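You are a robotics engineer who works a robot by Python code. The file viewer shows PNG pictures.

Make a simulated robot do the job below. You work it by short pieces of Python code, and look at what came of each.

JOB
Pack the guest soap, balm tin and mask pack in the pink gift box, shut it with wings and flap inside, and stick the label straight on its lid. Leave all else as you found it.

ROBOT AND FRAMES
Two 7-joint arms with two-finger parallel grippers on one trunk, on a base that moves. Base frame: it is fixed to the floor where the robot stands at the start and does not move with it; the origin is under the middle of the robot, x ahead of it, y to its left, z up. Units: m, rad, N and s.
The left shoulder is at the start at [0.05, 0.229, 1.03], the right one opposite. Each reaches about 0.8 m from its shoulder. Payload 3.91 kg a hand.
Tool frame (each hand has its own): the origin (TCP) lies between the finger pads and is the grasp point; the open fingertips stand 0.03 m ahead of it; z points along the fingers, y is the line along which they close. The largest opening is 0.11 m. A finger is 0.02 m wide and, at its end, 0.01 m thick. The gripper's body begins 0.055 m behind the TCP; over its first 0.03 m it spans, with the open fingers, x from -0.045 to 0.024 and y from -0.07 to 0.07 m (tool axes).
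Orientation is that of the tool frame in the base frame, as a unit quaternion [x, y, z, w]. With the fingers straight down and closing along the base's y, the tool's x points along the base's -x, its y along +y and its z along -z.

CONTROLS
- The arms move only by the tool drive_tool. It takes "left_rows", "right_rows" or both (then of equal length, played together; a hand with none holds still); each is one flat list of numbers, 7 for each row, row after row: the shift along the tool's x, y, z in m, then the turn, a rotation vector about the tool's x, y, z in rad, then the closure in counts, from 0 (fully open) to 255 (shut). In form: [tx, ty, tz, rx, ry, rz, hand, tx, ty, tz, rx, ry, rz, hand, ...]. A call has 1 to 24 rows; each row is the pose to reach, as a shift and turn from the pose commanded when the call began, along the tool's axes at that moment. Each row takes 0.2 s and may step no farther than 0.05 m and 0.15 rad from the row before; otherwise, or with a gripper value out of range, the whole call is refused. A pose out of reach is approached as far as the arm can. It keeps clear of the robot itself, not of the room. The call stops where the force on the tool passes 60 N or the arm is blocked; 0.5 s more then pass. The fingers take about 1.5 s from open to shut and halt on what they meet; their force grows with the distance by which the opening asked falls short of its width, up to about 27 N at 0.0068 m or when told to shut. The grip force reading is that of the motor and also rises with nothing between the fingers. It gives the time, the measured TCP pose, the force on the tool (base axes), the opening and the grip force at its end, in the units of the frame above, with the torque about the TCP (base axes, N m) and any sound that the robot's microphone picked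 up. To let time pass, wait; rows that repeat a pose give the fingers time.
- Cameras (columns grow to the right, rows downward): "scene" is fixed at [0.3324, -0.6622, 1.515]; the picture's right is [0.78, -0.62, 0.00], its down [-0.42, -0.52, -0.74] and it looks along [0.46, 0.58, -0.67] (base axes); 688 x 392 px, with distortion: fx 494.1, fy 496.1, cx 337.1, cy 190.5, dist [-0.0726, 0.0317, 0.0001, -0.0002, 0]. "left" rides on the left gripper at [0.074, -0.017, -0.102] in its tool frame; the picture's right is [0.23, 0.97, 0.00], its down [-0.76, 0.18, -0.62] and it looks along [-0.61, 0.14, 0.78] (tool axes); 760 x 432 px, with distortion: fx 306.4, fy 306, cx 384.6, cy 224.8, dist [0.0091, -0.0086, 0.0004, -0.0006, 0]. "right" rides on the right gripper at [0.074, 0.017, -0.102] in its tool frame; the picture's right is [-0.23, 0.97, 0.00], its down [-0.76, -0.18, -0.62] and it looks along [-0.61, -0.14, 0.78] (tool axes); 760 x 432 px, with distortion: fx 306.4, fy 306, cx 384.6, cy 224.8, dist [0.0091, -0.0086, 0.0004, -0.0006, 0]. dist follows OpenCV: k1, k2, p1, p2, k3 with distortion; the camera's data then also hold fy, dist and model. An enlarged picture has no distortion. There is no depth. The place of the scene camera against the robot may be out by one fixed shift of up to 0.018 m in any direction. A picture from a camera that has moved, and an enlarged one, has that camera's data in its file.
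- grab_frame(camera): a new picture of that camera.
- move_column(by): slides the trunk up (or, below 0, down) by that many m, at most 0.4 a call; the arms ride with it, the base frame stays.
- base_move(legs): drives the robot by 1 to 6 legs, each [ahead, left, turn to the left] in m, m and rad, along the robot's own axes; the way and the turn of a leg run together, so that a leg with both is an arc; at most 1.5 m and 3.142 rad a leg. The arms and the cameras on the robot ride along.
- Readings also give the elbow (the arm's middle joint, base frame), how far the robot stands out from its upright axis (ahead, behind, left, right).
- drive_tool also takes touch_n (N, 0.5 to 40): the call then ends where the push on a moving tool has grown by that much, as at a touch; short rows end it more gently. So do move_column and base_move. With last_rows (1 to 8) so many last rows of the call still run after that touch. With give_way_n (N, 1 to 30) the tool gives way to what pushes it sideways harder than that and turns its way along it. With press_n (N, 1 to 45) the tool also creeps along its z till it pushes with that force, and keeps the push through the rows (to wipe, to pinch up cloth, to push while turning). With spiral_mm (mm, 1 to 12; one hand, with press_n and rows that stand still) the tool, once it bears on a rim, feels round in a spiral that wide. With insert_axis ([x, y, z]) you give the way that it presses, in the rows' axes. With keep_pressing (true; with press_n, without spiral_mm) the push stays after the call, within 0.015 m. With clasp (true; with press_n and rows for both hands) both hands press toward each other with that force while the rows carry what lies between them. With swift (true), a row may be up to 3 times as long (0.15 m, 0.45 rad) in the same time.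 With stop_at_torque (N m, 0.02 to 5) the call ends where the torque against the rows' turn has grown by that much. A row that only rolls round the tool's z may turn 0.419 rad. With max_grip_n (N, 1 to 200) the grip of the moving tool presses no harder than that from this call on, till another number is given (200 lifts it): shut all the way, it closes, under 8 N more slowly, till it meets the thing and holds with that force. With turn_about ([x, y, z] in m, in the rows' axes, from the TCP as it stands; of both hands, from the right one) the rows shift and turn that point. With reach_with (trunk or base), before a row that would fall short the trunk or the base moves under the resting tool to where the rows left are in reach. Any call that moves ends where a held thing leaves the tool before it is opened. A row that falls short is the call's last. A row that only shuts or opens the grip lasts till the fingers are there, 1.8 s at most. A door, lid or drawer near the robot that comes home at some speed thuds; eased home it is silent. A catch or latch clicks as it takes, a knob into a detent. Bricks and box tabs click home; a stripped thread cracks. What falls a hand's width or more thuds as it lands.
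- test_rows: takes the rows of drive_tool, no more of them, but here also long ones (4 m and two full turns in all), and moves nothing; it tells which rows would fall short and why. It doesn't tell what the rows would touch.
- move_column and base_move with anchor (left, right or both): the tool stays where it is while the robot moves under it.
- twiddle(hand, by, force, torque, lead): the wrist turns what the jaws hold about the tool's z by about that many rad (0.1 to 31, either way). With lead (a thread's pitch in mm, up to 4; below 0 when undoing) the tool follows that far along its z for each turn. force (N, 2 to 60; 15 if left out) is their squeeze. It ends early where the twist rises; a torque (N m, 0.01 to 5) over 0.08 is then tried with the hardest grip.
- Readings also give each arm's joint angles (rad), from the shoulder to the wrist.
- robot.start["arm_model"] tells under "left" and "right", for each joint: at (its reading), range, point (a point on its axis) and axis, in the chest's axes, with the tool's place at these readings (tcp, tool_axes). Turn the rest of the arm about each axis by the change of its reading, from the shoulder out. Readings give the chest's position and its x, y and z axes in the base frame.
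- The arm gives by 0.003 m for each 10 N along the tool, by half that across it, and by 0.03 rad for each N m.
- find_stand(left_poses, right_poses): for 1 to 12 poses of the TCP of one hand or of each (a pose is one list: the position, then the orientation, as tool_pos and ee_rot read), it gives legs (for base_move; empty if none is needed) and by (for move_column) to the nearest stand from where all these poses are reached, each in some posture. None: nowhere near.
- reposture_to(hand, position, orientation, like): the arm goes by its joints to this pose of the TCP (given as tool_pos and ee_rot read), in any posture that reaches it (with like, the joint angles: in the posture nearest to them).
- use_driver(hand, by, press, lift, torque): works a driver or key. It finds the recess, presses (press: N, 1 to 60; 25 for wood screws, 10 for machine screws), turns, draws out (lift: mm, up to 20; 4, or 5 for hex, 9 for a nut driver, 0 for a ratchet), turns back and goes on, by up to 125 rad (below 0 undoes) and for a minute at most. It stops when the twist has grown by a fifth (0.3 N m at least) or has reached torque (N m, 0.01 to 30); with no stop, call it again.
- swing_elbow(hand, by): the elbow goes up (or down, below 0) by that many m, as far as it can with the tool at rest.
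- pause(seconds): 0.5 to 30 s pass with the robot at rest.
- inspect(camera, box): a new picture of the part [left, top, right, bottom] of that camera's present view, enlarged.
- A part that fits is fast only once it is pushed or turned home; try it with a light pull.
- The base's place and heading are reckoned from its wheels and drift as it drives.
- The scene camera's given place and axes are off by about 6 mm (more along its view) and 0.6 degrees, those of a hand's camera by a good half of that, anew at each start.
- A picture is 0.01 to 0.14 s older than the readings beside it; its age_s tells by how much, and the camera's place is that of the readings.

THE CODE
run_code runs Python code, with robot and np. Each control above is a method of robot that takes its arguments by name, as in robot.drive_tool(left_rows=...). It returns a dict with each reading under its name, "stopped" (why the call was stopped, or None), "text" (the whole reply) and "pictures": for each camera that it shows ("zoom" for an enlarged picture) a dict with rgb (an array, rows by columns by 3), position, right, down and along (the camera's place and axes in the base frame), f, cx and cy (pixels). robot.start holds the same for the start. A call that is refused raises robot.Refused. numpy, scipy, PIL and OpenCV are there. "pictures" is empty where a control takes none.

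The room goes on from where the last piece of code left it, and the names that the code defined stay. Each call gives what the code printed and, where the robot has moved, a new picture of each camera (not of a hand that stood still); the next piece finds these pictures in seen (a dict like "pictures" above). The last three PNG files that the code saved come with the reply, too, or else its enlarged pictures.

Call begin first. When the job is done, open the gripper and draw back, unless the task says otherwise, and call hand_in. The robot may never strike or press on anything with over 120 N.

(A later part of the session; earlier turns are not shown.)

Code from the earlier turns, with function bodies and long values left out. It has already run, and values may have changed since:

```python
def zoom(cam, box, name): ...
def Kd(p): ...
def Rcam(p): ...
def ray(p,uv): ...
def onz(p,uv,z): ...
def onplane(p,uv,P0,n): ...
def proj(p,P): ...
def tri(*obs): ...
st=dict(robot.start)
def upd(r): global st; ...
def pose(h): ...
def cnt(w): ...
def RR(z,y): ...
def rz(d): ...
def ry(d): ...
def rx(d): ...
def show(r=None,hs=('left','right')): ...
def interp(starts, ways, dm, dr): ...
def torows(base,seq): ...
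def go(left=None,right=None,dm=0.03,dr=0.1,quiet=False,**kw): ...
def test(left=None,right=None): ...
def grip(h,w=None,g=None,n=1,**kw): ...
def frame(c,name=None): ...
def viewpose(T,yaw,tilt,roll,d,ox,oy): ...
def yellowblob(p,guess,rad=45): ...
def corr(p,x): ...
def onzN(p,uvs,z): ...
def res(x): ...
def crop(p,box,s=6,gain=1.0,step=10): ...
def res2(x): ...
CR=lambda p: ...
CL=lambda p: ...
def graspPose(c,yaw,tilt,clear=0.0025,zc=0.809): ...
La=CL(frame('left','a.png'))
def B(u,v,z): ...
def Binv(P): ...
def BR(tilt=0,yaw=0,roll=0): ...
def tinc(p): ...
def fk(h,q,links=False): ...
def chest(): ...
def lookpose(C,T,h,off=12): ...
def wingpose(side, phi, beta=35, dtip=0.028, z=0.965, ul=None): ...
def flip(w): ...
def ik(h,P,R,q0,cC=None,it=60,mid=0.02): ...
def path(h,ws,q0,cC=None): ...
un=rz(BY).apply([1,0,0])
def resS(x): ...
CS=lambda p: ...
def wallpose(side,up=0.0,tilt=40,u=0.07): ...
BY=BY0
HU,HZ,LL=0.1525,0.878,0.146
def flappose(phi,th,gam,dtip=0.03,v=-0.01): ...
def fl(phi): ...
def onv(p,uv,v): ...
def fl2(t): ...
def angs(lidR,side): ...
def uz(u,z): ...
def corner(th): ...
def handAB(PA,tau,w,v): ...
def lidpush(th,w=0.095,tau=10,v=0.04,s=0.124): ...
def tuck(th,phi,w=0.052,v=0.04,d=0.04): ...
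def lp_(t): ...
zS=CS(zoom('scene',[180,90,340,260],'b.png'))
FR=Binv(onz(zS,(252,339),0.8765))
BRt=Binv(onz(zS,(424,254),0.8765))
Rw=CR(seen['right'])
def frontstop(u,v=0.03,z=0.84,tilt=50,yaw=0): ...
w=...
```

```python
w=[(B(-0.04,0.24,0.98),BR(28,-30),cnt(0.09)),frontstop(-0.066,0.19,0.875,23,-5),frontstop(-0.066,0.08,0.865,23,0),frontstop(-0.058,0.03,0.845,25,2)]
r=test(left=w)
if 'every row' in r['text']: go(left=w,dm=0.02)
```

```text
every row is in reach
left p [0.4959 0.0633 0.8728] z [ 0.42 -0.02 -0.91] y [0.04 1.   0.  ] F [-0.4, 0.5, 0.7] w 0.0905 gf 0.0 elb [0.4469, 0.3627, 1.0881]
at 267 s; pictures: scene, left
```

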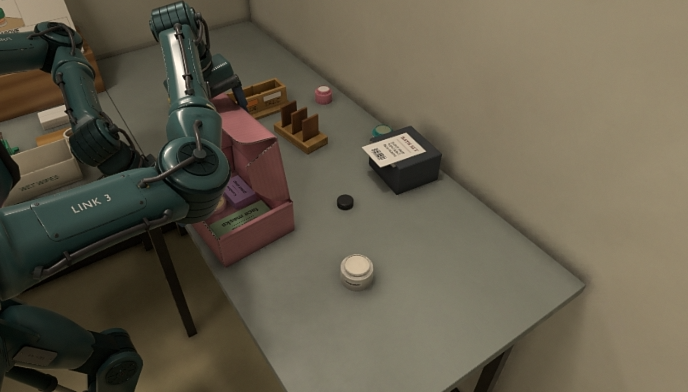

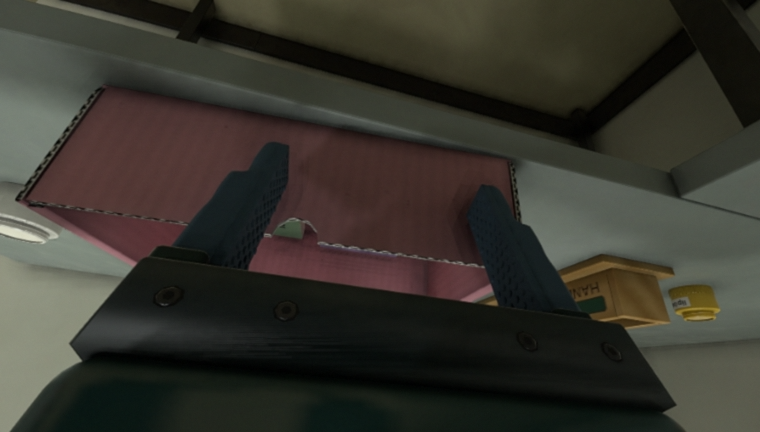

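```python
r=go(left=[frontstop(-0.058+0.058*t,0.03,0.845-0.005*t,25+15*t,2*(1-t)) for t in np.linspace(0,1,7)[1:]],dm=0.005)
show(None,('right',))
zS=CS(zoom('scene',[180,90,340,260],'a.png')); frame('right','b.png');
```

```text
left p [0.5488 0.063  0.8621] z [ 0.64 -0.05 -0.77] y [0.08 1.   0.  ] F [-3.3, 0.9, 0.2] w 0.0905 gf 0.0 elb [0.4415, 0.3647, 1.0768]
right p [0.6232 0.0547 1.0112] z [ 0.2  -0.02 -0.98] y [-0.98  0.08 -0.2 ] F [1.7, -1.1, 1.4] w 0.0946 gf 0.7 elb [0.4679, -0.2062, 1.1236]
at 270 s; pictures: scene, left, a.png, b.png
```

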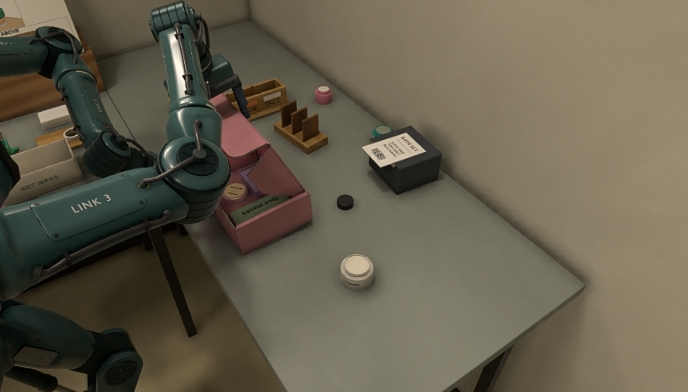

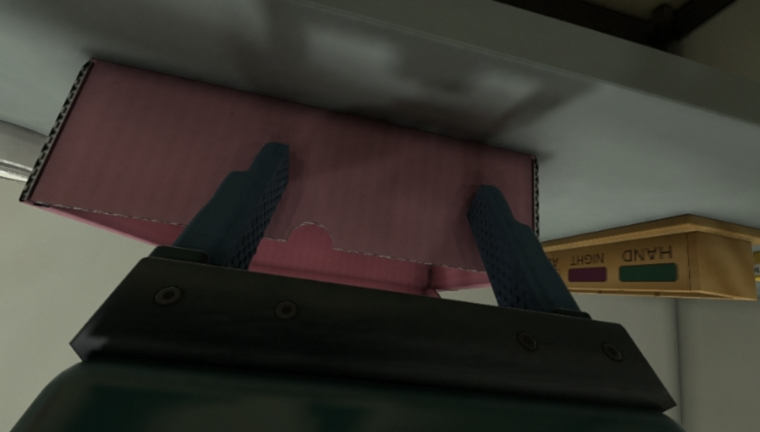

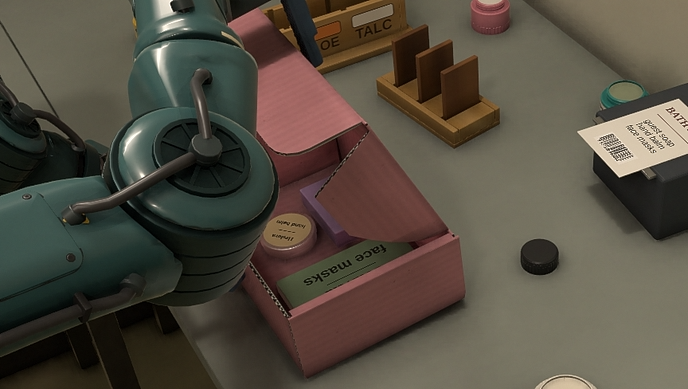

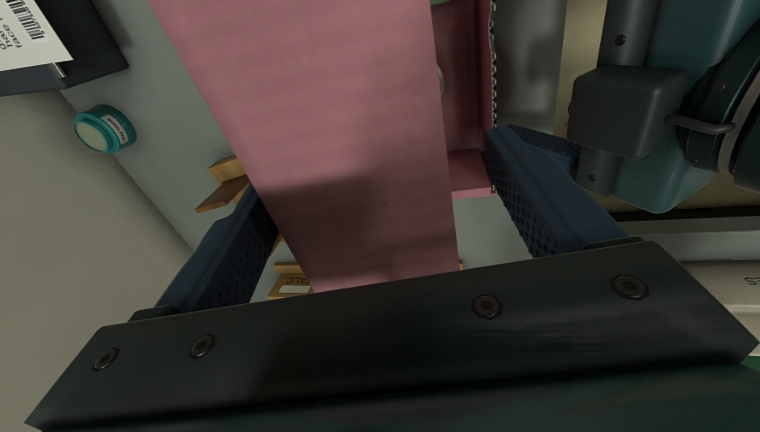

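```python
ws=[frontstop(0,0.03,0.84,t) for t in (45,50,55)]
r=test(left=ws)
if 'every row' in r['text']:
    go(left=ws,dm=0.005)
    go(right=[lidpush(t,tau=12*(t-50)/15,v=0.03) for t in np.arange(65,49,-2.5)],dm=0.005)
    show(None,('left',))
    zS=CS(zoom('scene',[180,90,340,260],'a.png'))
```

```text
every row is in reach
left p [0.5449 0.0623 0.8573] z [ 0.82 -0.07 -0.57] y [ 0.08  1.   -0.  ] F [-1.4, 1.6, 0.0] w 0.0909 gf 0.2 elb [0.4313, 0.3587, 1.0531]
right p [0.6046 0.0566 1.004 ] z [ 0. -0. -1.] y [-1.    0.08 -0.  ] F [1.5, 0.7, 2.2] w 0.0947 gf 1.2 elb [0.4701, -0.207, 1.137]
left p [0.5452 0.0619 0.8575] z [ 0.82 -0.07 -0.57] y [ 0.08  1.   -0.  ] F [-1.3, 0.3, -0.1] w 0.0904 gf 0.0 elb [0.4311, 0.3625, 1.0555]
at 273 s; pictures: scene, right, left, a.png
```

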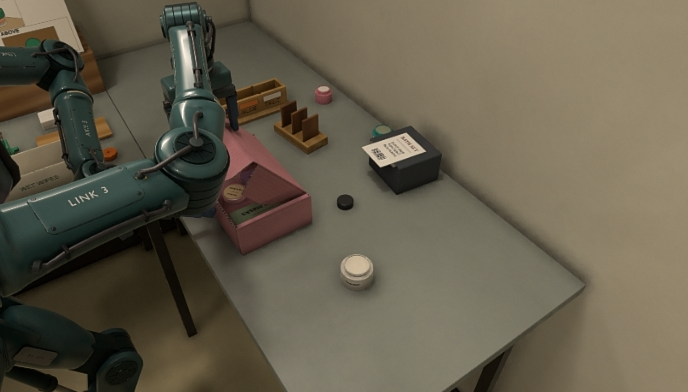

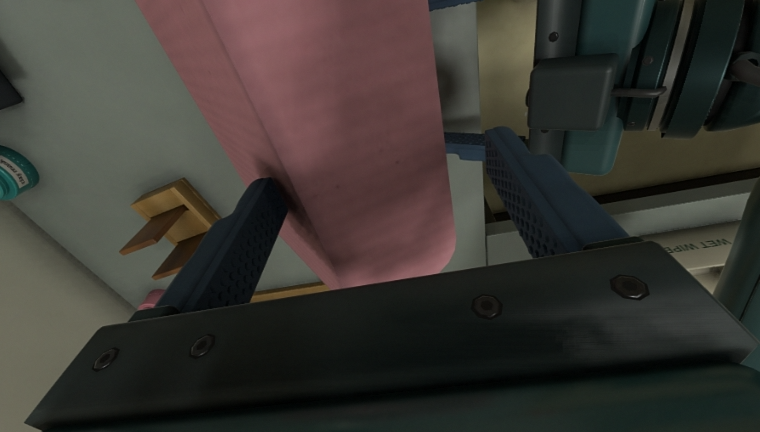

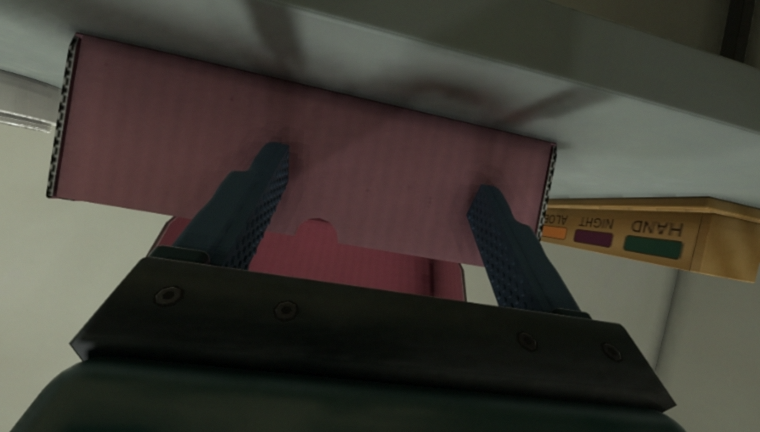

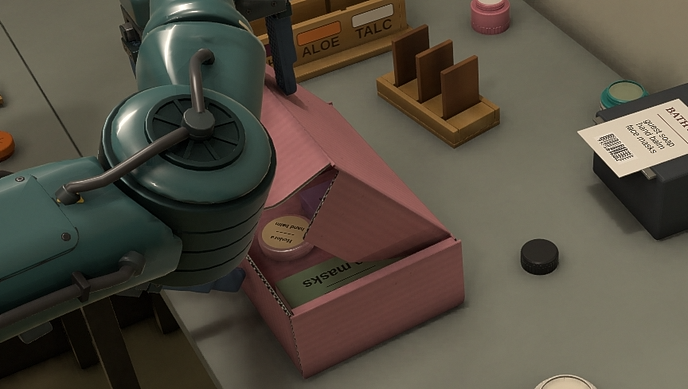

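```python
go(right=[lidpush(t,tau=0,v=0.03) for t in np.arange(48,41,-2)],dm=0.005)
r=upd(robot.pause(seconds=1.0)); show(r)
lp=lookpose(B(0.02,0.33,1.02),B(0.07,0.08,0.88),'left',18); print(lp[0])
w=[frontstop(-0.02,0.04,0.842,50),frontstop(-0.03,0.19,0.85,40),(B(-0.02,0.24,0.94),BR(35,-30)),(lp[0],lp[1],0)]
r=test(left=w)
if 'every row' in r['text']: go(left=w,dm=0.02)
zS=CS(zoom('scene',[180,90,340,260],'a.png'))
```

```text
right p [0.588  0.0592 0.9937] z [ 0. -0. -1.] y [-1.    0.08 -0.  ] F [2.8, 0.0, 0.6] w 0.0947 gf 1.3 elb [0.4731, -0.2161, 1.132]
left p [0.5451 0.062  0.8574] z [ 0.82 -0.07 -0.57] y [ 0.08  1.   -0.  ] F [-0.4, -0.6, 0.5] w 0.0905 gf 0.0 elb [0.4322, 0.3597, 1.0555]
right p [0.5878 0.0591 0.9936] z [ 0.  0. -1.] y [-1.    0.08 -0.  ] F [1.3, 0.3, 0.2] w 0.0947 gf 0.7 elb [0.4731, -0.2161, 1.132]
[0.6502 0.2355 0.9964]
every row is in reach
left p [0.6497 0.2343 0.9984] z [ 0.08 -0.68 -0.73] y [ 0.99  0.12 -0.  ] F [0.2, 0.5, 0.3] w 0.1099 gf 0.1 elb [0.3572, 0.471, 1.187]
at 281 s; pictures: scene, right, left, a.png
```

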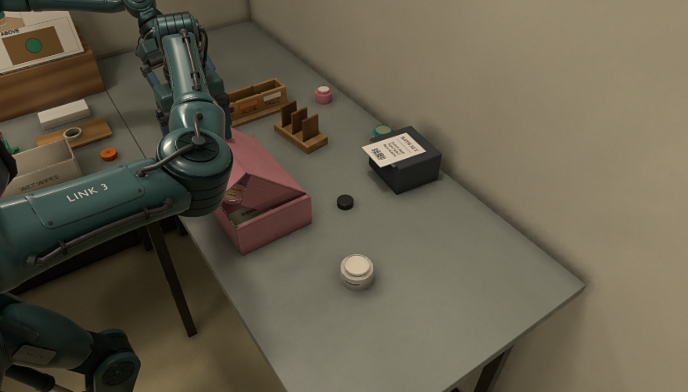

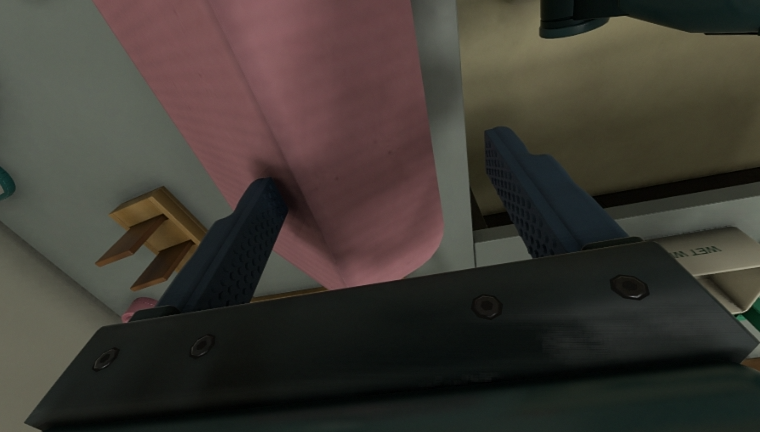

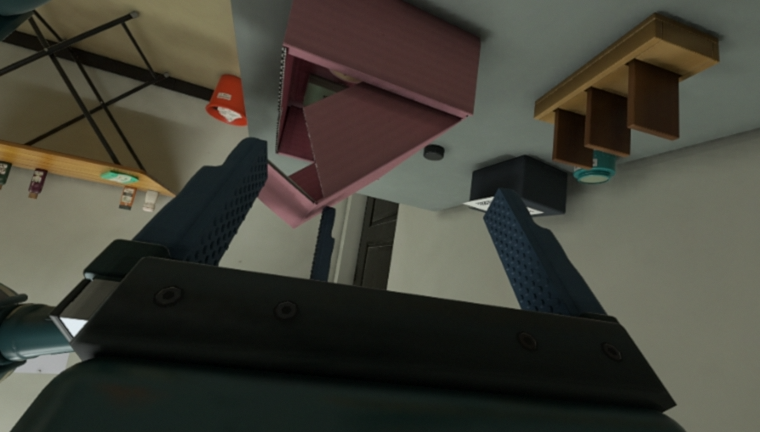

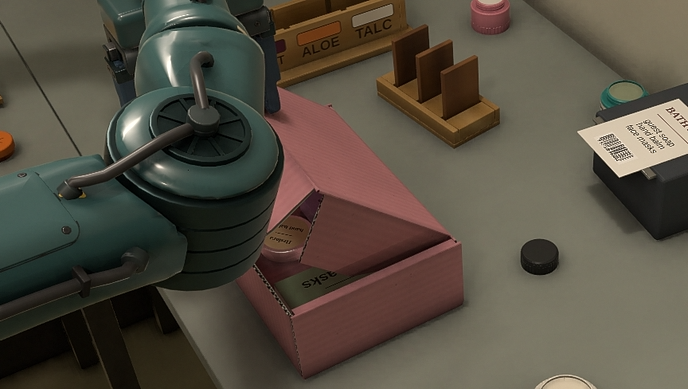

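```python
zl=CL(zoom('left',[240,0,500,240],'a.png'))
print('scene FR',Binv(onz(zS,(291,314),0.8765)),'BR',Binv(onz(zS,(461,240),0.8765)),'FRb',Binv(onz(zS,(303,378),0.8)),'BRb',Binv(onz(zS,(463,304),0.8)))
```

```text
scene FR [-0.0002 -0.116   0.8765] BR [ 0.1551 -0.1175  0.8765] FRb [-0.0008 -0.1158  0.8   ] BRb [ 0.154  -0.1174  0.8   ]
at 281 s; pictures: a.png
```

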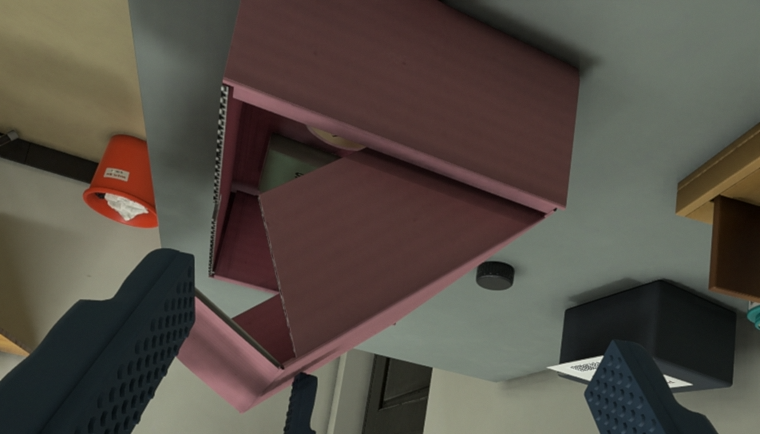

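```python
print('FLt',Binv(onz(zl,(223,82),0.8765)),'FRt',Binv(onz(zl,(209,275),0.8765)),'BLt',Binv(onz(zl,(567,208),0.8765)),'BLb',Binv(onz(zl,(580,68),0.8)))
c_=onv(zl,(284,367),0.107); f_=onv(zl,(197,293),0.104); print(c_,f_,np.degrees(np.arctan2(c_[2]-HZ,HU-c_[0])),np.degrees(np.arctan2(f_[2]-c_[2],c_[0]-f_[0])),corner(42))
def backstop(du=0.0,vt=0.045,z=0.842,beta=35,ub=0.155):
    b=np.radians(beta); zt=rz(BY).apply([0,-np.cos(b),-np.sin(b)]); x=rz(BY).apply([-1,0,0]); R=RR(zt,np.cross(zt,x))
    return B(ub+0.0105+du,vt,z)-zt*0.03,R,255
b0=backstop(0.012); print(b0[0],b0[1].as_matrix().round(2))
w=[(B(0.14,0.20,1.0),backstop()[1],255),(b0[0]+[0,0.02,0.06],b0[1]),b0]
test(left=w); q=path('left',w,st['left_joint angles'])
print('stand',[Binv(onz(zl,u,0.8)) for u in [(677,185),(759,125)]],[Binv(onz(zS,u,0.8)) for u in [(376,88),(452,149),(499,123)]],'top',Binv(onz(zS,(440,70),0.86)))
```

```text
FLt [0.001  0.1155 0.8765] FRt [ 0.0023 -0.115   0.8765] BLt [0.1551 0.1195 0.8765] BLb [0.1556 0.1159 0.8   ]
[0.0441 0.107  0.9763] [0.0077 0.104  0.9552] 42.19951277394597 -29.959569169685462 [0.044  0.9757]
[0.755  0.0843 0.8592] [[-1.    0.05 -0.07]
 [ 0.08  0.57 -0.82]
 [ 0.   -0.82 -0.57]]
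every row is in reach
   [ 1.1   0.73 -0.87  0.86  2.03 -1.6   0.04] 0.0 0.0 [0.44 0.38 1.1 ]
   [ 1.03  0.39 -0.73  0.63  1.77 -1.48 -0.03] 0.0 0.0 [0.47 0.29 1.07]
   [ 1.09  0.19 -0.58  0.19  1.59 -1.46 -0.31] 0.0 0.0 [0.49 0.23 1.08]
stand [array([0.2662, 0.0715, 0.8   ]), array([0.2572, 0.1328, 0.8   ])] [array([0.2489, 0.2181, 0.8   ]), array([0.2617, 0.078 , 0.8   ]), array([0.3263, 0.0883, 0.8   ])] top [0.2822 0.1308 0.86  ]
at 281 s; pictures: scene
```

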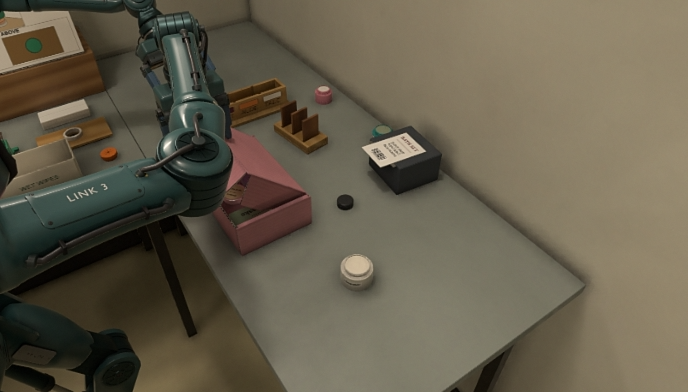

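```python
b0=backstop(0.010,z=0.85); b1=backstop(0.001,z=0.85)
w=[(B(0.12,0.22,1.0),b0[1],255),(b0[0]+[0,0.035,0.06],b0[1]),b0]
r=test(left=w+[b1])
if 'every row' in r['text']:
    go(left=w[:2],dm=0.02)
    go(left=b0,dm=0.005,touch_n=3)
    show(None,('right',))
    zS=CS(zoom('scene',[180,90,340,260],'a.png'))
```

```text
every row is in reach
left p [0.7518 0.121  0.9257] z [-0.07 -0.82 -0.57] y [ 0.05  0.57 -0.82] F [0.0, -0.6, 0.4] w 0.0 gf 20.8 elb [0.478, 0.3209, 1.1166]
left p [0.7533 0.0844 0.867 ] z [-0.06 -0.81 -0.58] y [ 0.04  0.57 -0.82] F [-0.1, -0.4, -0.2] w 0.0 gf 20.8 elb [0.4874, 0.2683, 1.0815]
right p [0.5876 0.059  0.9936] z [ 0.  0. -1.] y [-1.    0.08  0.  ] F [0.0, -0.5, 0.2] w 0.0943 gf 0.1 elb [0.4721, -0.2159, 1.1371]
at 290 s; pictures: scene, left, a.png
```

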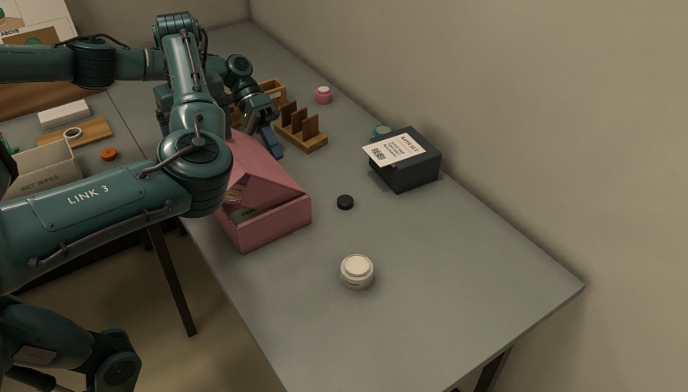

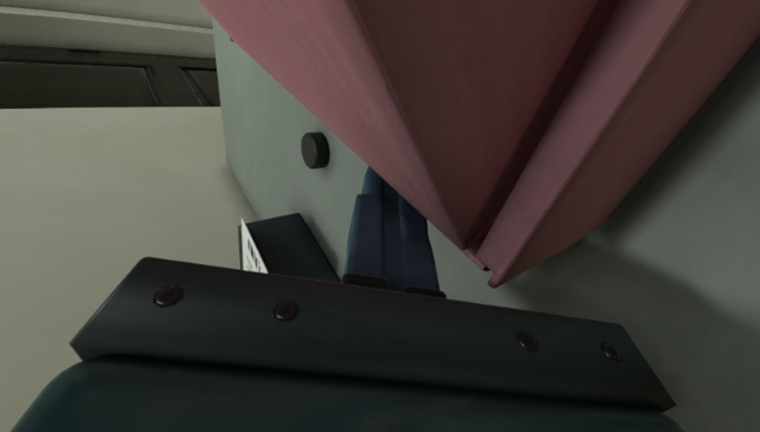

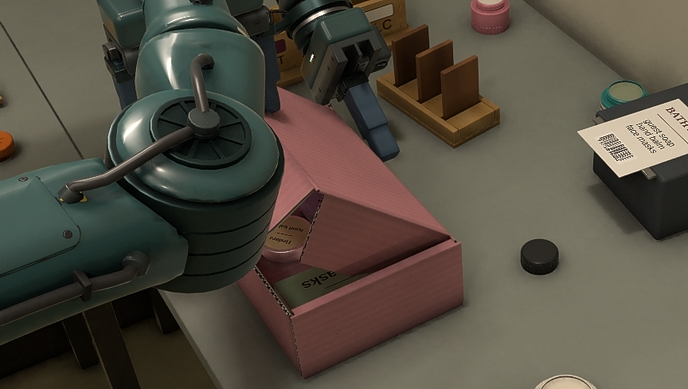

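```python
go(left=b1,dm=0.003)
t0=tuck(40,72,v=0.03); print(Binv(t0[0]),t0[1].as_matrix()[:,2])
ws=[lidpush(42-2*t,w=0.095-0.043*t,tau=8*t,v=0.03) for t in (0.25,0.5,0.75)]
for w_ in ws+[t0]:
    go(right=[w_,w_],dm=0.02,quiet=True)
upd(robot.pause(seconds=0.6)); show()
zS=CS(zoom('scene',[180,130,320,260],'a.png'))
```

```text
left p [0.7453 0.0839 0.8686] z [-0.06 -0.81 -0.58] y [ 0.05  0.58 -0.82] F [0.1, -0.6, -0.1] w 0.0 gf 21.3 elb [0.4797, 0.2887, 1.0808]
[0.0271 0.03   0.9855] [ 0.1511 -0.0122 -0.9884]
left p [0.7452 0.084  0.8685] z [-0.06 -0.81 -0.58] y [ 0.05  0.57 -0.82] F [-0.3, -0.5, -1.2] w 0.0 gf 20.7 elb [0.48, 0.2852, 1.081]
right p [0.6014 0.0573 0.9861] z [ 0.14 -0.01 -0.99] y [-0.99  0.08 -0.14] F [0.4, 0.1, 1.7] w 0.0526 gf 0.2 elb [0.4742, -0.2211, 1.1393]
at 294 s; pictures: scene, right, left, a.png
```

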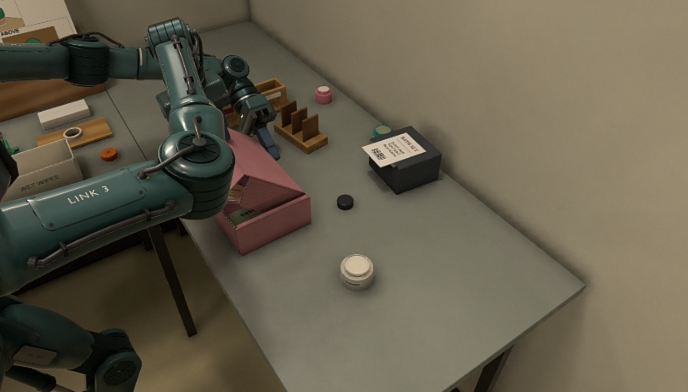

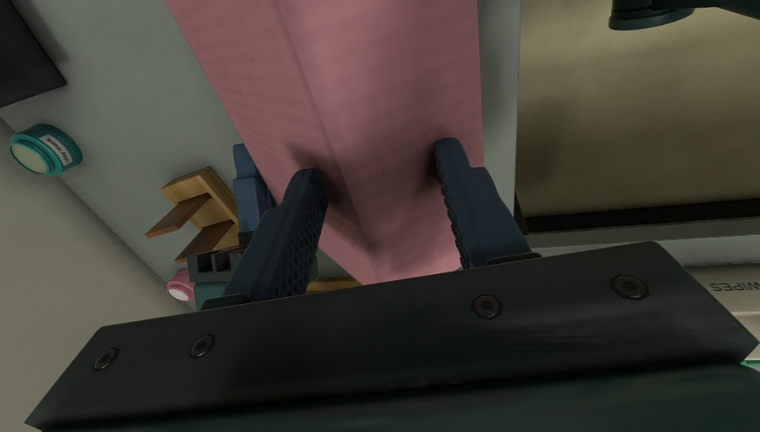

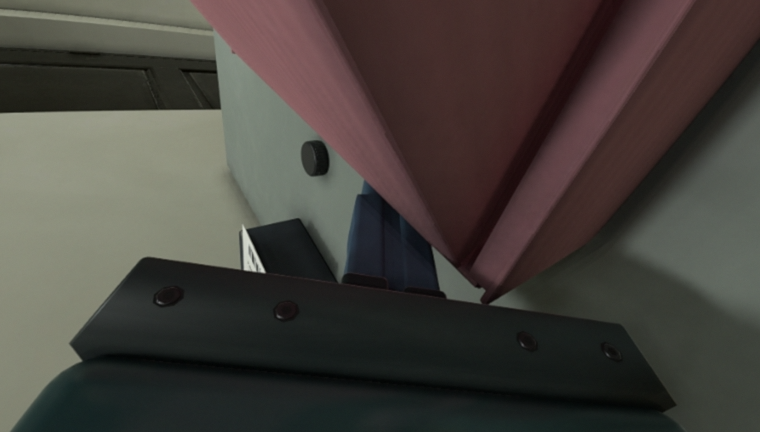

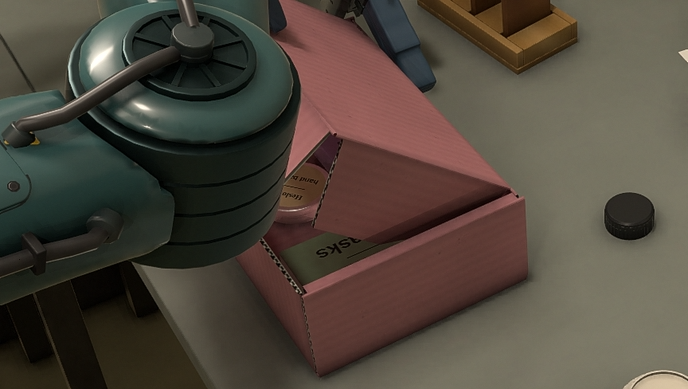

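```python
r=upd(robot.swing_elbow(hand='right',by=0.10)); show(r,('right',))
go(right=[tuck(40-6*t,72+26*t,v=0.03) for t in np.linspace(0,1,8)[1:]],dm=0.004)
upd(robot.pause(seconds=0.6)); show()
zS=CS(zoom('scene',[180,130,320,260],'a.png'))
```

```text
right p [0.6017 0.0573 0.9853] z [ 0.14 -0.01 -0.99] y [-0.99  0.08 -0.14] F [-0.3, -0.6, 0.9] w 0.0526 gf 0.9 elb [0.4753, -0.2174, 1.2311]
right p [0.6027 0.0578 0.9619] z [ 0.31 -0.02 -0.95] y [-0.95  0.07 -0.31] F [-2.2, 0.6, 2.3] w 0.0525 gf 1.3 elb [0.477, -0.2143, 1.233]
left p [0.7452 0.0841 0.8687] z [-0.06 -0.81 -0.58] y [ 0.05  0.58 -0.82] F [1.2, 0.6, 0.0] w 0.0 gf 21.1 elb [0.4806, 0.2856, 1.0795]
right p [0.6029 0.0577 0.962 ] z [ 0.31 -0.02 -0.95] y [-0.95  0.07 -0.31] F [-2.3, 0.4, 1.1] w 0.0525 gf 0.7 elb [0.477, -0.2143, 1.233]
at 298 s; pictures: scene, right, a.png
```

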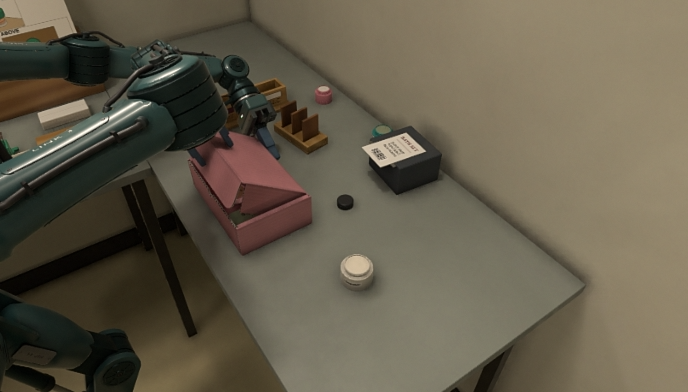

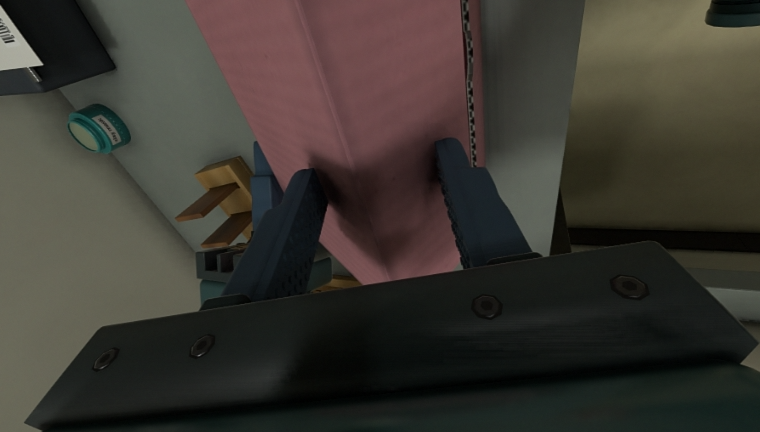

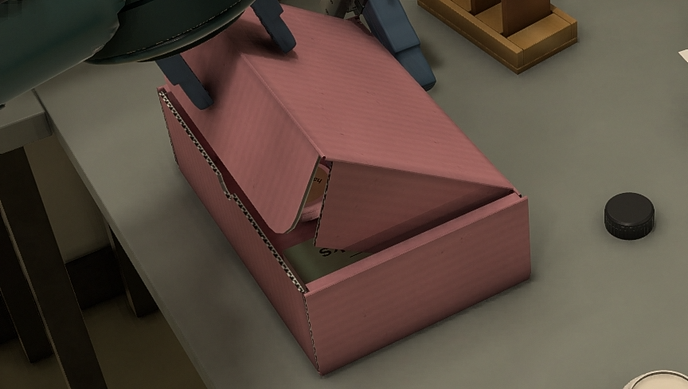

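```python
def flapstate(c,s_,fr):
    c_=onv(zS,c,-0.1045); f_=onv(zS,s_,-0.102); F=Binv(onz(zS,fr,0.8765)); d=(f_-c_)[[0,2]]; d/=np.linalg.norm(d)
    print('corner',c_,'dir',np.degrees(np.arctan2(d[1],-d[0])),'tip',c_[[0,2]]+d*0.066,'FR',F)
flapstate((322,157),(296,224),(305,291))
go(right=[tuck(34-4*t,98+9*t,v=0.03) for t in np.linspace(0,1,5)[1:]],dm=0.003)
upd(robot.pause(seconds=0.6)); show()
zS=CS(zoom('scene',[180,130,320,260],'a.png'))
```

```text
corner [ 0.029  -0.1045  0.9604] dir -63.38664644626408 tip [-0.0006  0.9014] FR [ 0.0002 -0.1163  0.8765]
right p [0.6026 0.0572 0.9494] z [ 0.35 -0.03 -0.93] y [-0.93  0.08 -0.36] F [-3.3, -0.3, 2.1] w 0.0527 gf 1.8 elb [0.474, -0.2105, 1.2369]
left p [0.7435 0.0852 0.8688] z [-0.06 -0.82 -0.57] y [ 0.04  0.57 -0.82] F [3.7, -0.3, 1.2] w 0.0 gf 20.9 elb [0.477, 0.2866, 1.0823]
right p [0.6026 0.0573 0.9493] z [ 0.35 -0.03 -0.93] y [-0.93  0.08 -0.36] F [-2.9, -0.2, 2.5] w 0.0524 gf 1.7 elb [0.474, -0.2105, 1.2369]
at 300 s; pictures: scene, right, a.png
```

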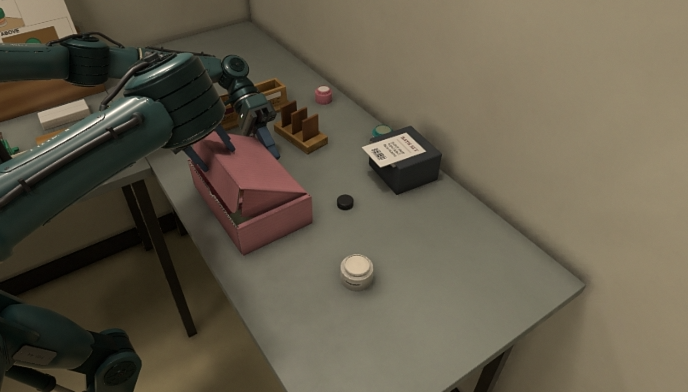

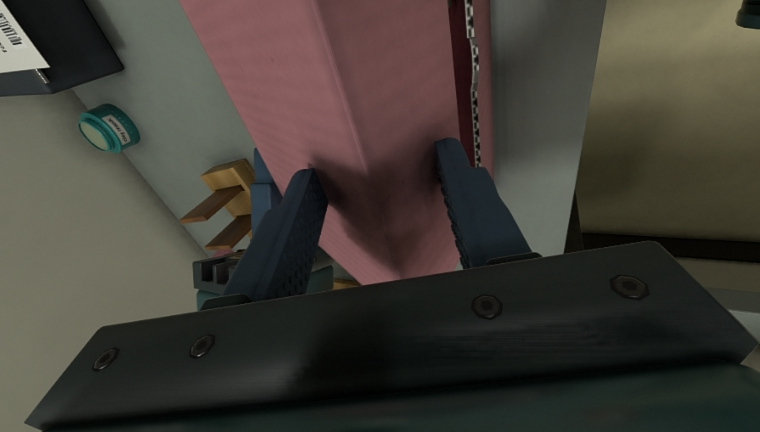

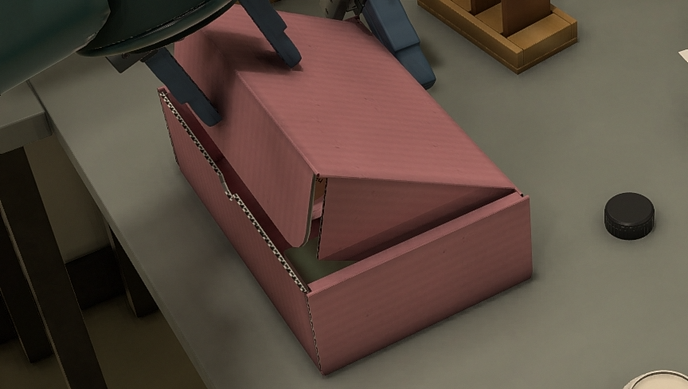

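```python
flapstate((317,175),(306,238),(307,291))
go(right=[tuck(30-9*t,107-3*t,v=0.03) for t in np.linspace(0,1,7)[1:]],dm=0.003,touch_n=6)
upd(robot.pause(seconds=0.6)); show()
zS=CS(zoom('scene',[180,130,320,260],'a.png'))
```

```text
corner [ 0.0242 -0.1045  0.9489] dir -74.62205665728717 tip [0.0067 0.8853] FR [ 0.0012 -0.1169  0.8765]
right p [0.5919 0.0561 0.9294] z [ 0.51 -0.04 -0.86] y [-0.86  0.07 -0.51] F [-2.3, -0.1, 1.0] w 0.0528 gf 1.9 elb [0.471, -0.2026, 1.2333]
left p [0.7434 0.0853 0.8687] z [-0.06 -0.82 -0.57] y [ 0.04  0.57 -0.82] F [3.4, -0.5, 1.3] w 0.0 gf 21.4 elb [0.477, 0.2866, 1.0823]
right p [0.5919 0.0561 0.9294] z [ 0.51 -0.04 -0.86] y [-0.86  0.07 -0.51] F [-2.4, 0.0, 1.4] w 0.0528 gf 1.5 elb [0.4758, -0.2035, 1.2313]
at 303 s; pictures: scene, right, a.png
```

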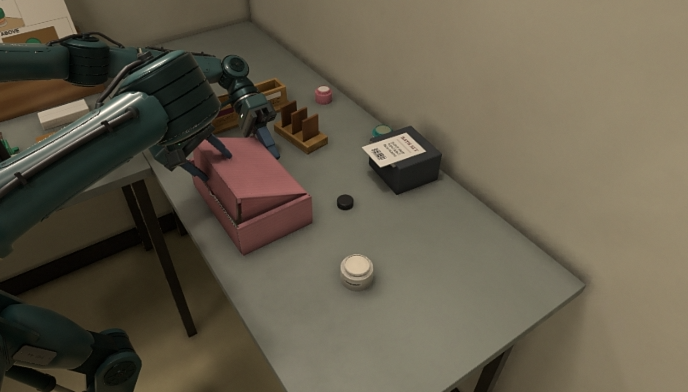

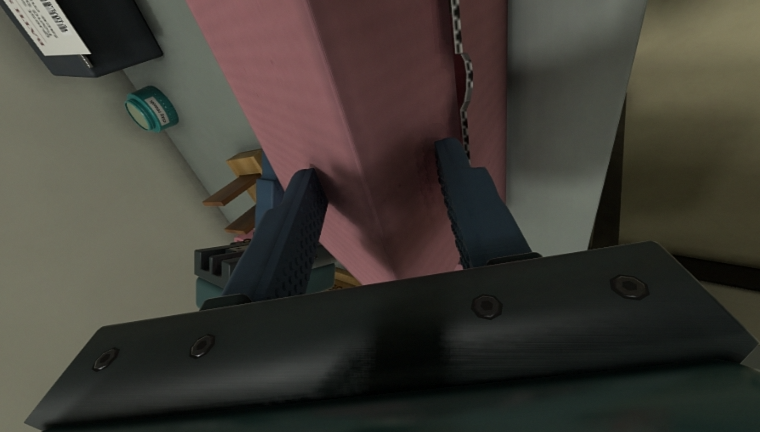

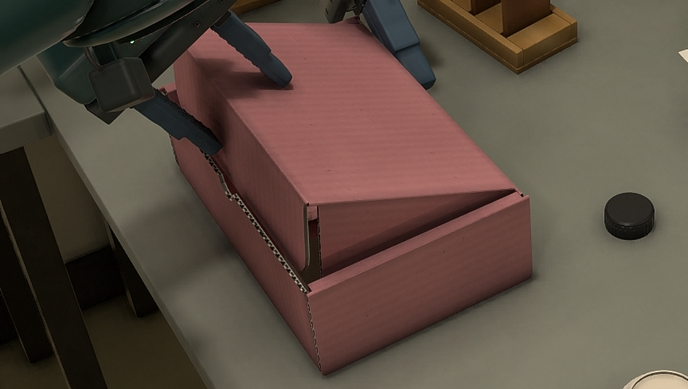

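```python
p,R=pose('right'); PA=Binv(p+R.apply([0,-0.026,0.03]))[[0,2]]; print(PA); s_=np.linalg.norm(PA-[HU,HZ]); print(s_)
go(right=[handAB(PA,t,0.052,0.03) for t in (25,18,10,4)],dm=0.004)
ws=[lidpush(t,w=0.052,tau=4*t/20,v=0.03,s=s_) for t in np.arange(19,4,-2)]
r=go(right=ws,dm=0.003,touch_n=8)
upd(robot.pause(seconds=0.6)); show()
zS=CS(zoom('scene',[180,130,320,260],'a.png'))
```

```text
[0.0549 0.9168]
0.10507833062846271
right p [0.6041 0.0569 0.9453] z [ 0.07 -0.   -1.  ] y [-0.99  0.08 -0.07] F [1.5, 0.1, 0.5] w 0.0521 gf 0.0 elb [0.4752, -0.2115, 1.2031]
right p [0.5961 0.0587 0.9183] z [ 0.02 -0.01 -1.  ] y [-1.    0.07 -0.02] F [-0.5, 0.1, 1.2] w 0.0518 gf 0.0 elb [0.4754, -0.2103, 1.1872]
left p [0.7434 0.0845 0.8666] z [-0.07 -0.82 -0.57] y [ 0.04  0.57 -0.82] F [0.2, -0.6, -0.5] w 0.0 gf 21.2 elb [0.4771, 0.2881, 1.0822]
right p [0.5962 0.0588 0.9184] z [ 0.02 -0.01 -1.  ] y [-1.    0.07 -0.02] F [-0.2, -0.5, 1.9] w 0.0523 gf 0.1 elb [0.4754, -0.2103, 1.1872]
at 309 s; pictures: scene, right, a.png
```

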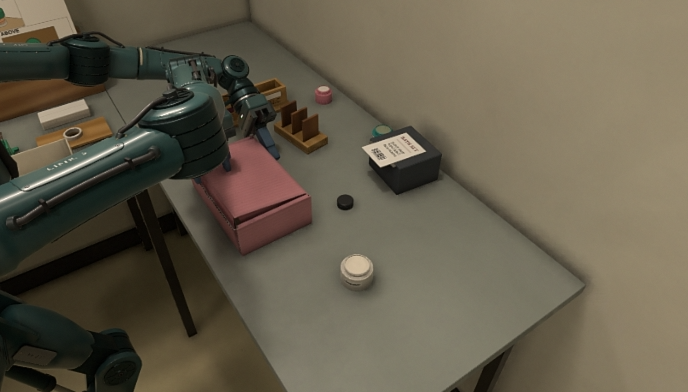

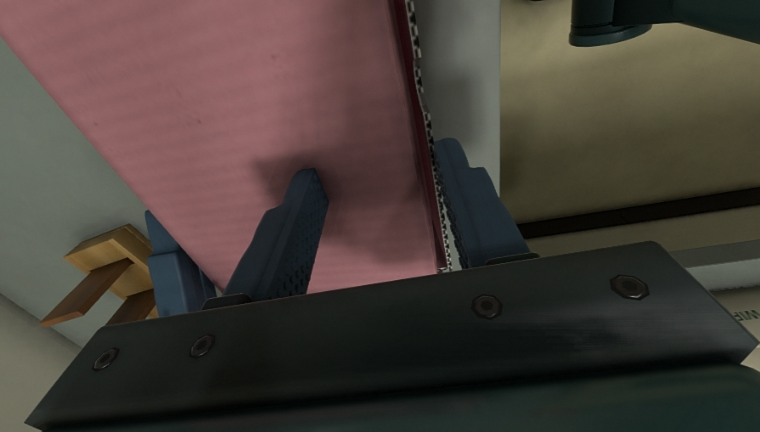

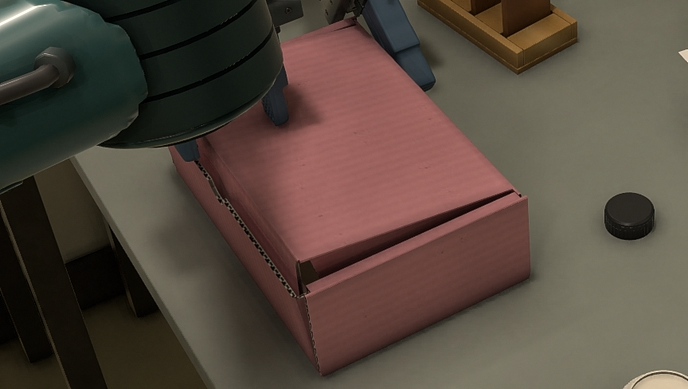

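```python
p,R=pose('right')
r=go(right=(np.r_[p[:2]-un[:2]*0.001,0.904],R),dm=0.001,touch_n=8)
print(r['text'][-600:])
upd(robot.pause(seconds=0.6)); show()
zS=CS(zoom('scene',[180,130,320,260],'a.png'))
```

```text
right p [0.5949 0.0572 0.9052] z [ 0.02 -0.   -1.  ] y [-1.    0.08 -0.02] F [-0.1, -0.7, 2.0] w 0.0523 gf 0.1 elb [0.4748, -0.2056, 1.1789]
t_ee_rot: [-0.679, 0.734, -0.008, 0.007]
right_ft_force: [-0.1, -0.7, 2.0]
right_moment: [0.03, 0.0, -0.05]
right_grip_width: 0.0523
right_finger_force: 0.1
right_joint angles: [1.529, -0.171, -1.878, 1.141, 1.637, -1.278, -0.258]
right_elbow: [0.4748, -0.2056, 1.1789]
right joints allow a turn about the tool's z of: [3.316, -2.618]
trunk travel left (down, up): [-0.418, 0.085]
robot x, y, heading: [0.1386, -0.023, -0.077]
stands out: [0.643, 0.295, 0.393, 0.295]
chest position: [0.1375, -0.0231, 1.1973]
chest axes: [[0.9971, -0.0764, 0.0003], [0.0764, 0.9971, 0.0001], [-0.0003, -0.0001, 1.0]]
left p [0.7433 0.0844 0.8666] z [-0.07 -0.82 -0.57] y [ 0.04  0.57 -0.82] F [-0.7, 0.4, 0.4] w 0.0 gf 21.4 elb [0.4771, 0.2881, 1.0822]
right p [0.5949 0.0572 0.9052] z [ 0.02 -0.   -1.  ] y [-1.    0.08 -0.02] F [0.2, 0.7, 3.3] w 0.0523 gf 0.0 elb [0.4748, -0.2056, 1.1789]
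at 313 s; pictures: scene, right, a.png
```

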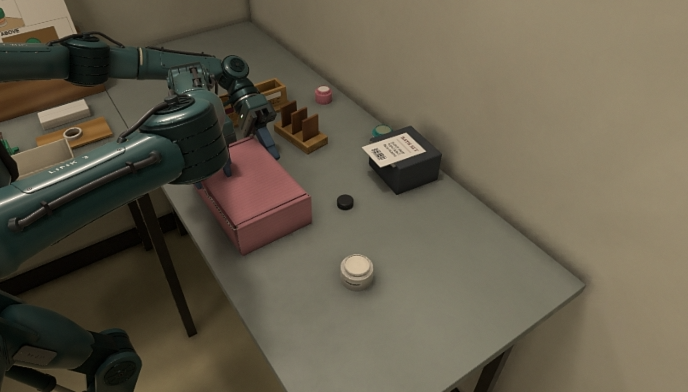

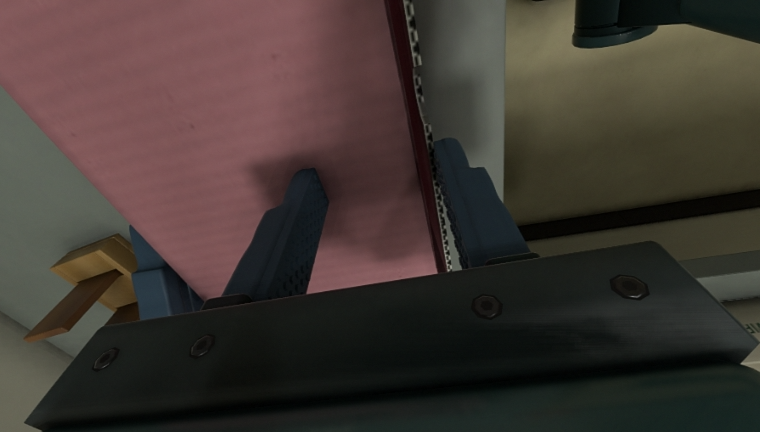

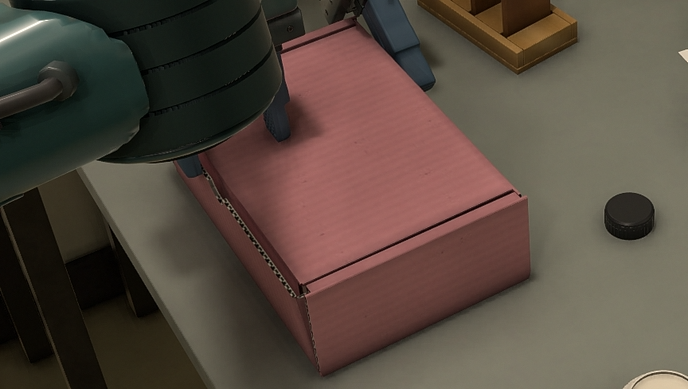

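```python
p,R=pose('right')
r=go(right=(p+[0,0,-0.003],R),dm=0.001,touch_n=6)
print([l for l in r['text'].split('\n') if ':' not in l or 'sound' in l], r.keys())
upd(robot.pause(seconds=0.6)); show(None,('right',))
zS=CS(zoom('scene',[205,170,320,260],'a.png'))
```

```text
STOPPED: stopped in row 3 (right hand): the force on the tool changed by as much as was asked; the commanded pose now lies on the row's line, as far along as the tool got
right p [0.5948 0.0572 0.9051] z [ 0.02 -0.01 -1.  ] y [-1.    0.07 -0.02] F [0.2, -0.2, 1.5] w 0.0518 gf 0.0 elb [0.4748, -0.2056, 1.1789]
[] dict_keys(['stopped', 'text', 'clock', 'left_tool_pos', 'left_ee_rot', 'left_ft_force', 'left_moment', 'left_grip_width', 'left_finger_force', 'left_joint angles', 'left_elbow', 'right_tool_pos', 'right_ee_rot', 'right_ft_force', 'right_moment', 'right_grip_width', 'right_finger_force', 'right_joint angles', 'right_elbow', "right joints allow a turn about the tool's z of", 'trunk travel left (down, up)', 'robot x, y, heading', 'stands out', 'chest position', 'chest axes', 'stopped in row 3 (right hand)', 'pictures'])
right p [0.5948 0.0572 0.9052] z [ 0.02 -0.01 -1.  ] y [-1.    0.07 -0.02] F [-1.1, -0.4, 0.1] w 0.0518 gf 0.0 elb [0.474, -0.2074, 1.1797]
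at 314 s; pictures: scene, a.png
```

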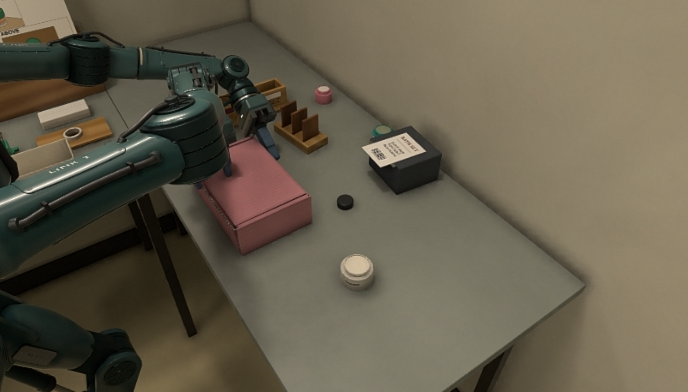

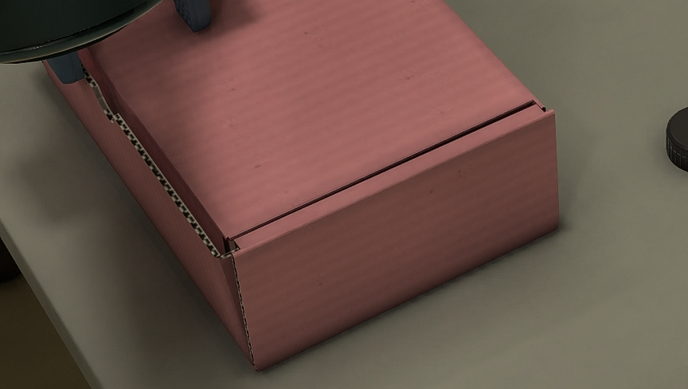

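```python
p,R=pose('right')
r=go(right=(p+[0,0,0.02],R),dm=0.002)
upd(robot.pause(seconds=2.0)); show(None,('right',))
zS=CS(zoom('scene',[205,170,320,260],'a.png'))
```

```text
right p [0.5949 0.0578 0.9232] z [ 0.02 -0.01 -1.  ] y [-1.    0.08 -0.02] F [0.0, 0.1, -1.0] w 0.0518 gf 0.0 elb [0.4744, -0.2085, 1.189]
right p [0.5949 0.0578 0.9235] z [ 0.02 -0.01 -1.  ] y [-1.    0.07 -0.02] F [-0.1, -0.7, 0.0] w 0.0518 gf 0.1 elb [0.4744, -0.2085, 1.189]
at 319 s; pictures: scene, right, a.png
```

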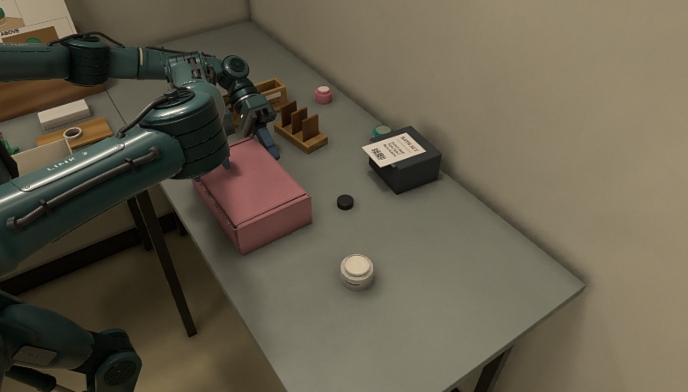

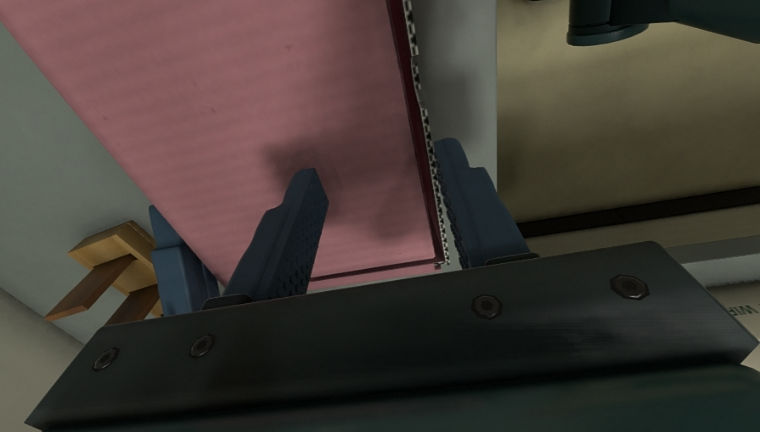

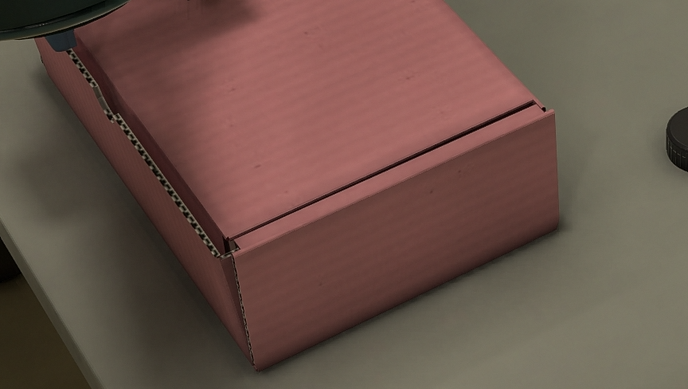

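```python
p,R=pose('left'); go(left=[(p+un*0.006,R),(p+un*0.006+[0,0.035,0.07],R),(B(0.10,0.22,1.02),R)],dm=0.015)
p,R=pose('right'); go(right=(p+[0,0,0.08],R))
lpL=lookpose(B(-0.02,0.28,1.10),B(0.08,0,0.87),'left',22)
lpR=(B(0.08,-0.16,1.04),BR(15,10),0)
go(left=(lpL[0],lpL[1],0),right=[(B(0.02,-0.10,1.04),BR(15,50),0),lpR])
```

```text
left p [0.6912 0.2413 1.0218] z [-0.06 -0.82 -0.57] y [ 0.04  0.57 -0.82] F [-0.1, -0.1, 0.7] w 0.0 gf 21.4 elb [0.4053, 0.4336, 1.1567]
right p [0.5965 0.0571 1.0047] z [ 0.02 -0.01 -1.  ] y [-1.    0.07 -0.02] F [-0.4, 0.1, -0.5] w 0.0518 gf 0.1 elb [0.4784, -0.2156, 1.2328]
left p [0.6201 0.2037 1.0478] z [ 0.13 -0.48 -0.87] y [0.97 0.26 0.  ] F [-0.6, -0.7, -0.5] w 0.11 gf 0.1 elb [0.352, 0.47, 1.1852]
right p [ 0.5827 -0.0722  1.0394] z [ 0.18  0.19 -0.97] y [-0.71  0.7   0.01] F [-0.9, -0.5, -0.4] w 0.1098 gf 0.1 elb [0.443, -0.3867, 1.2602]
at 327 s; pictures: scene, right, left
```

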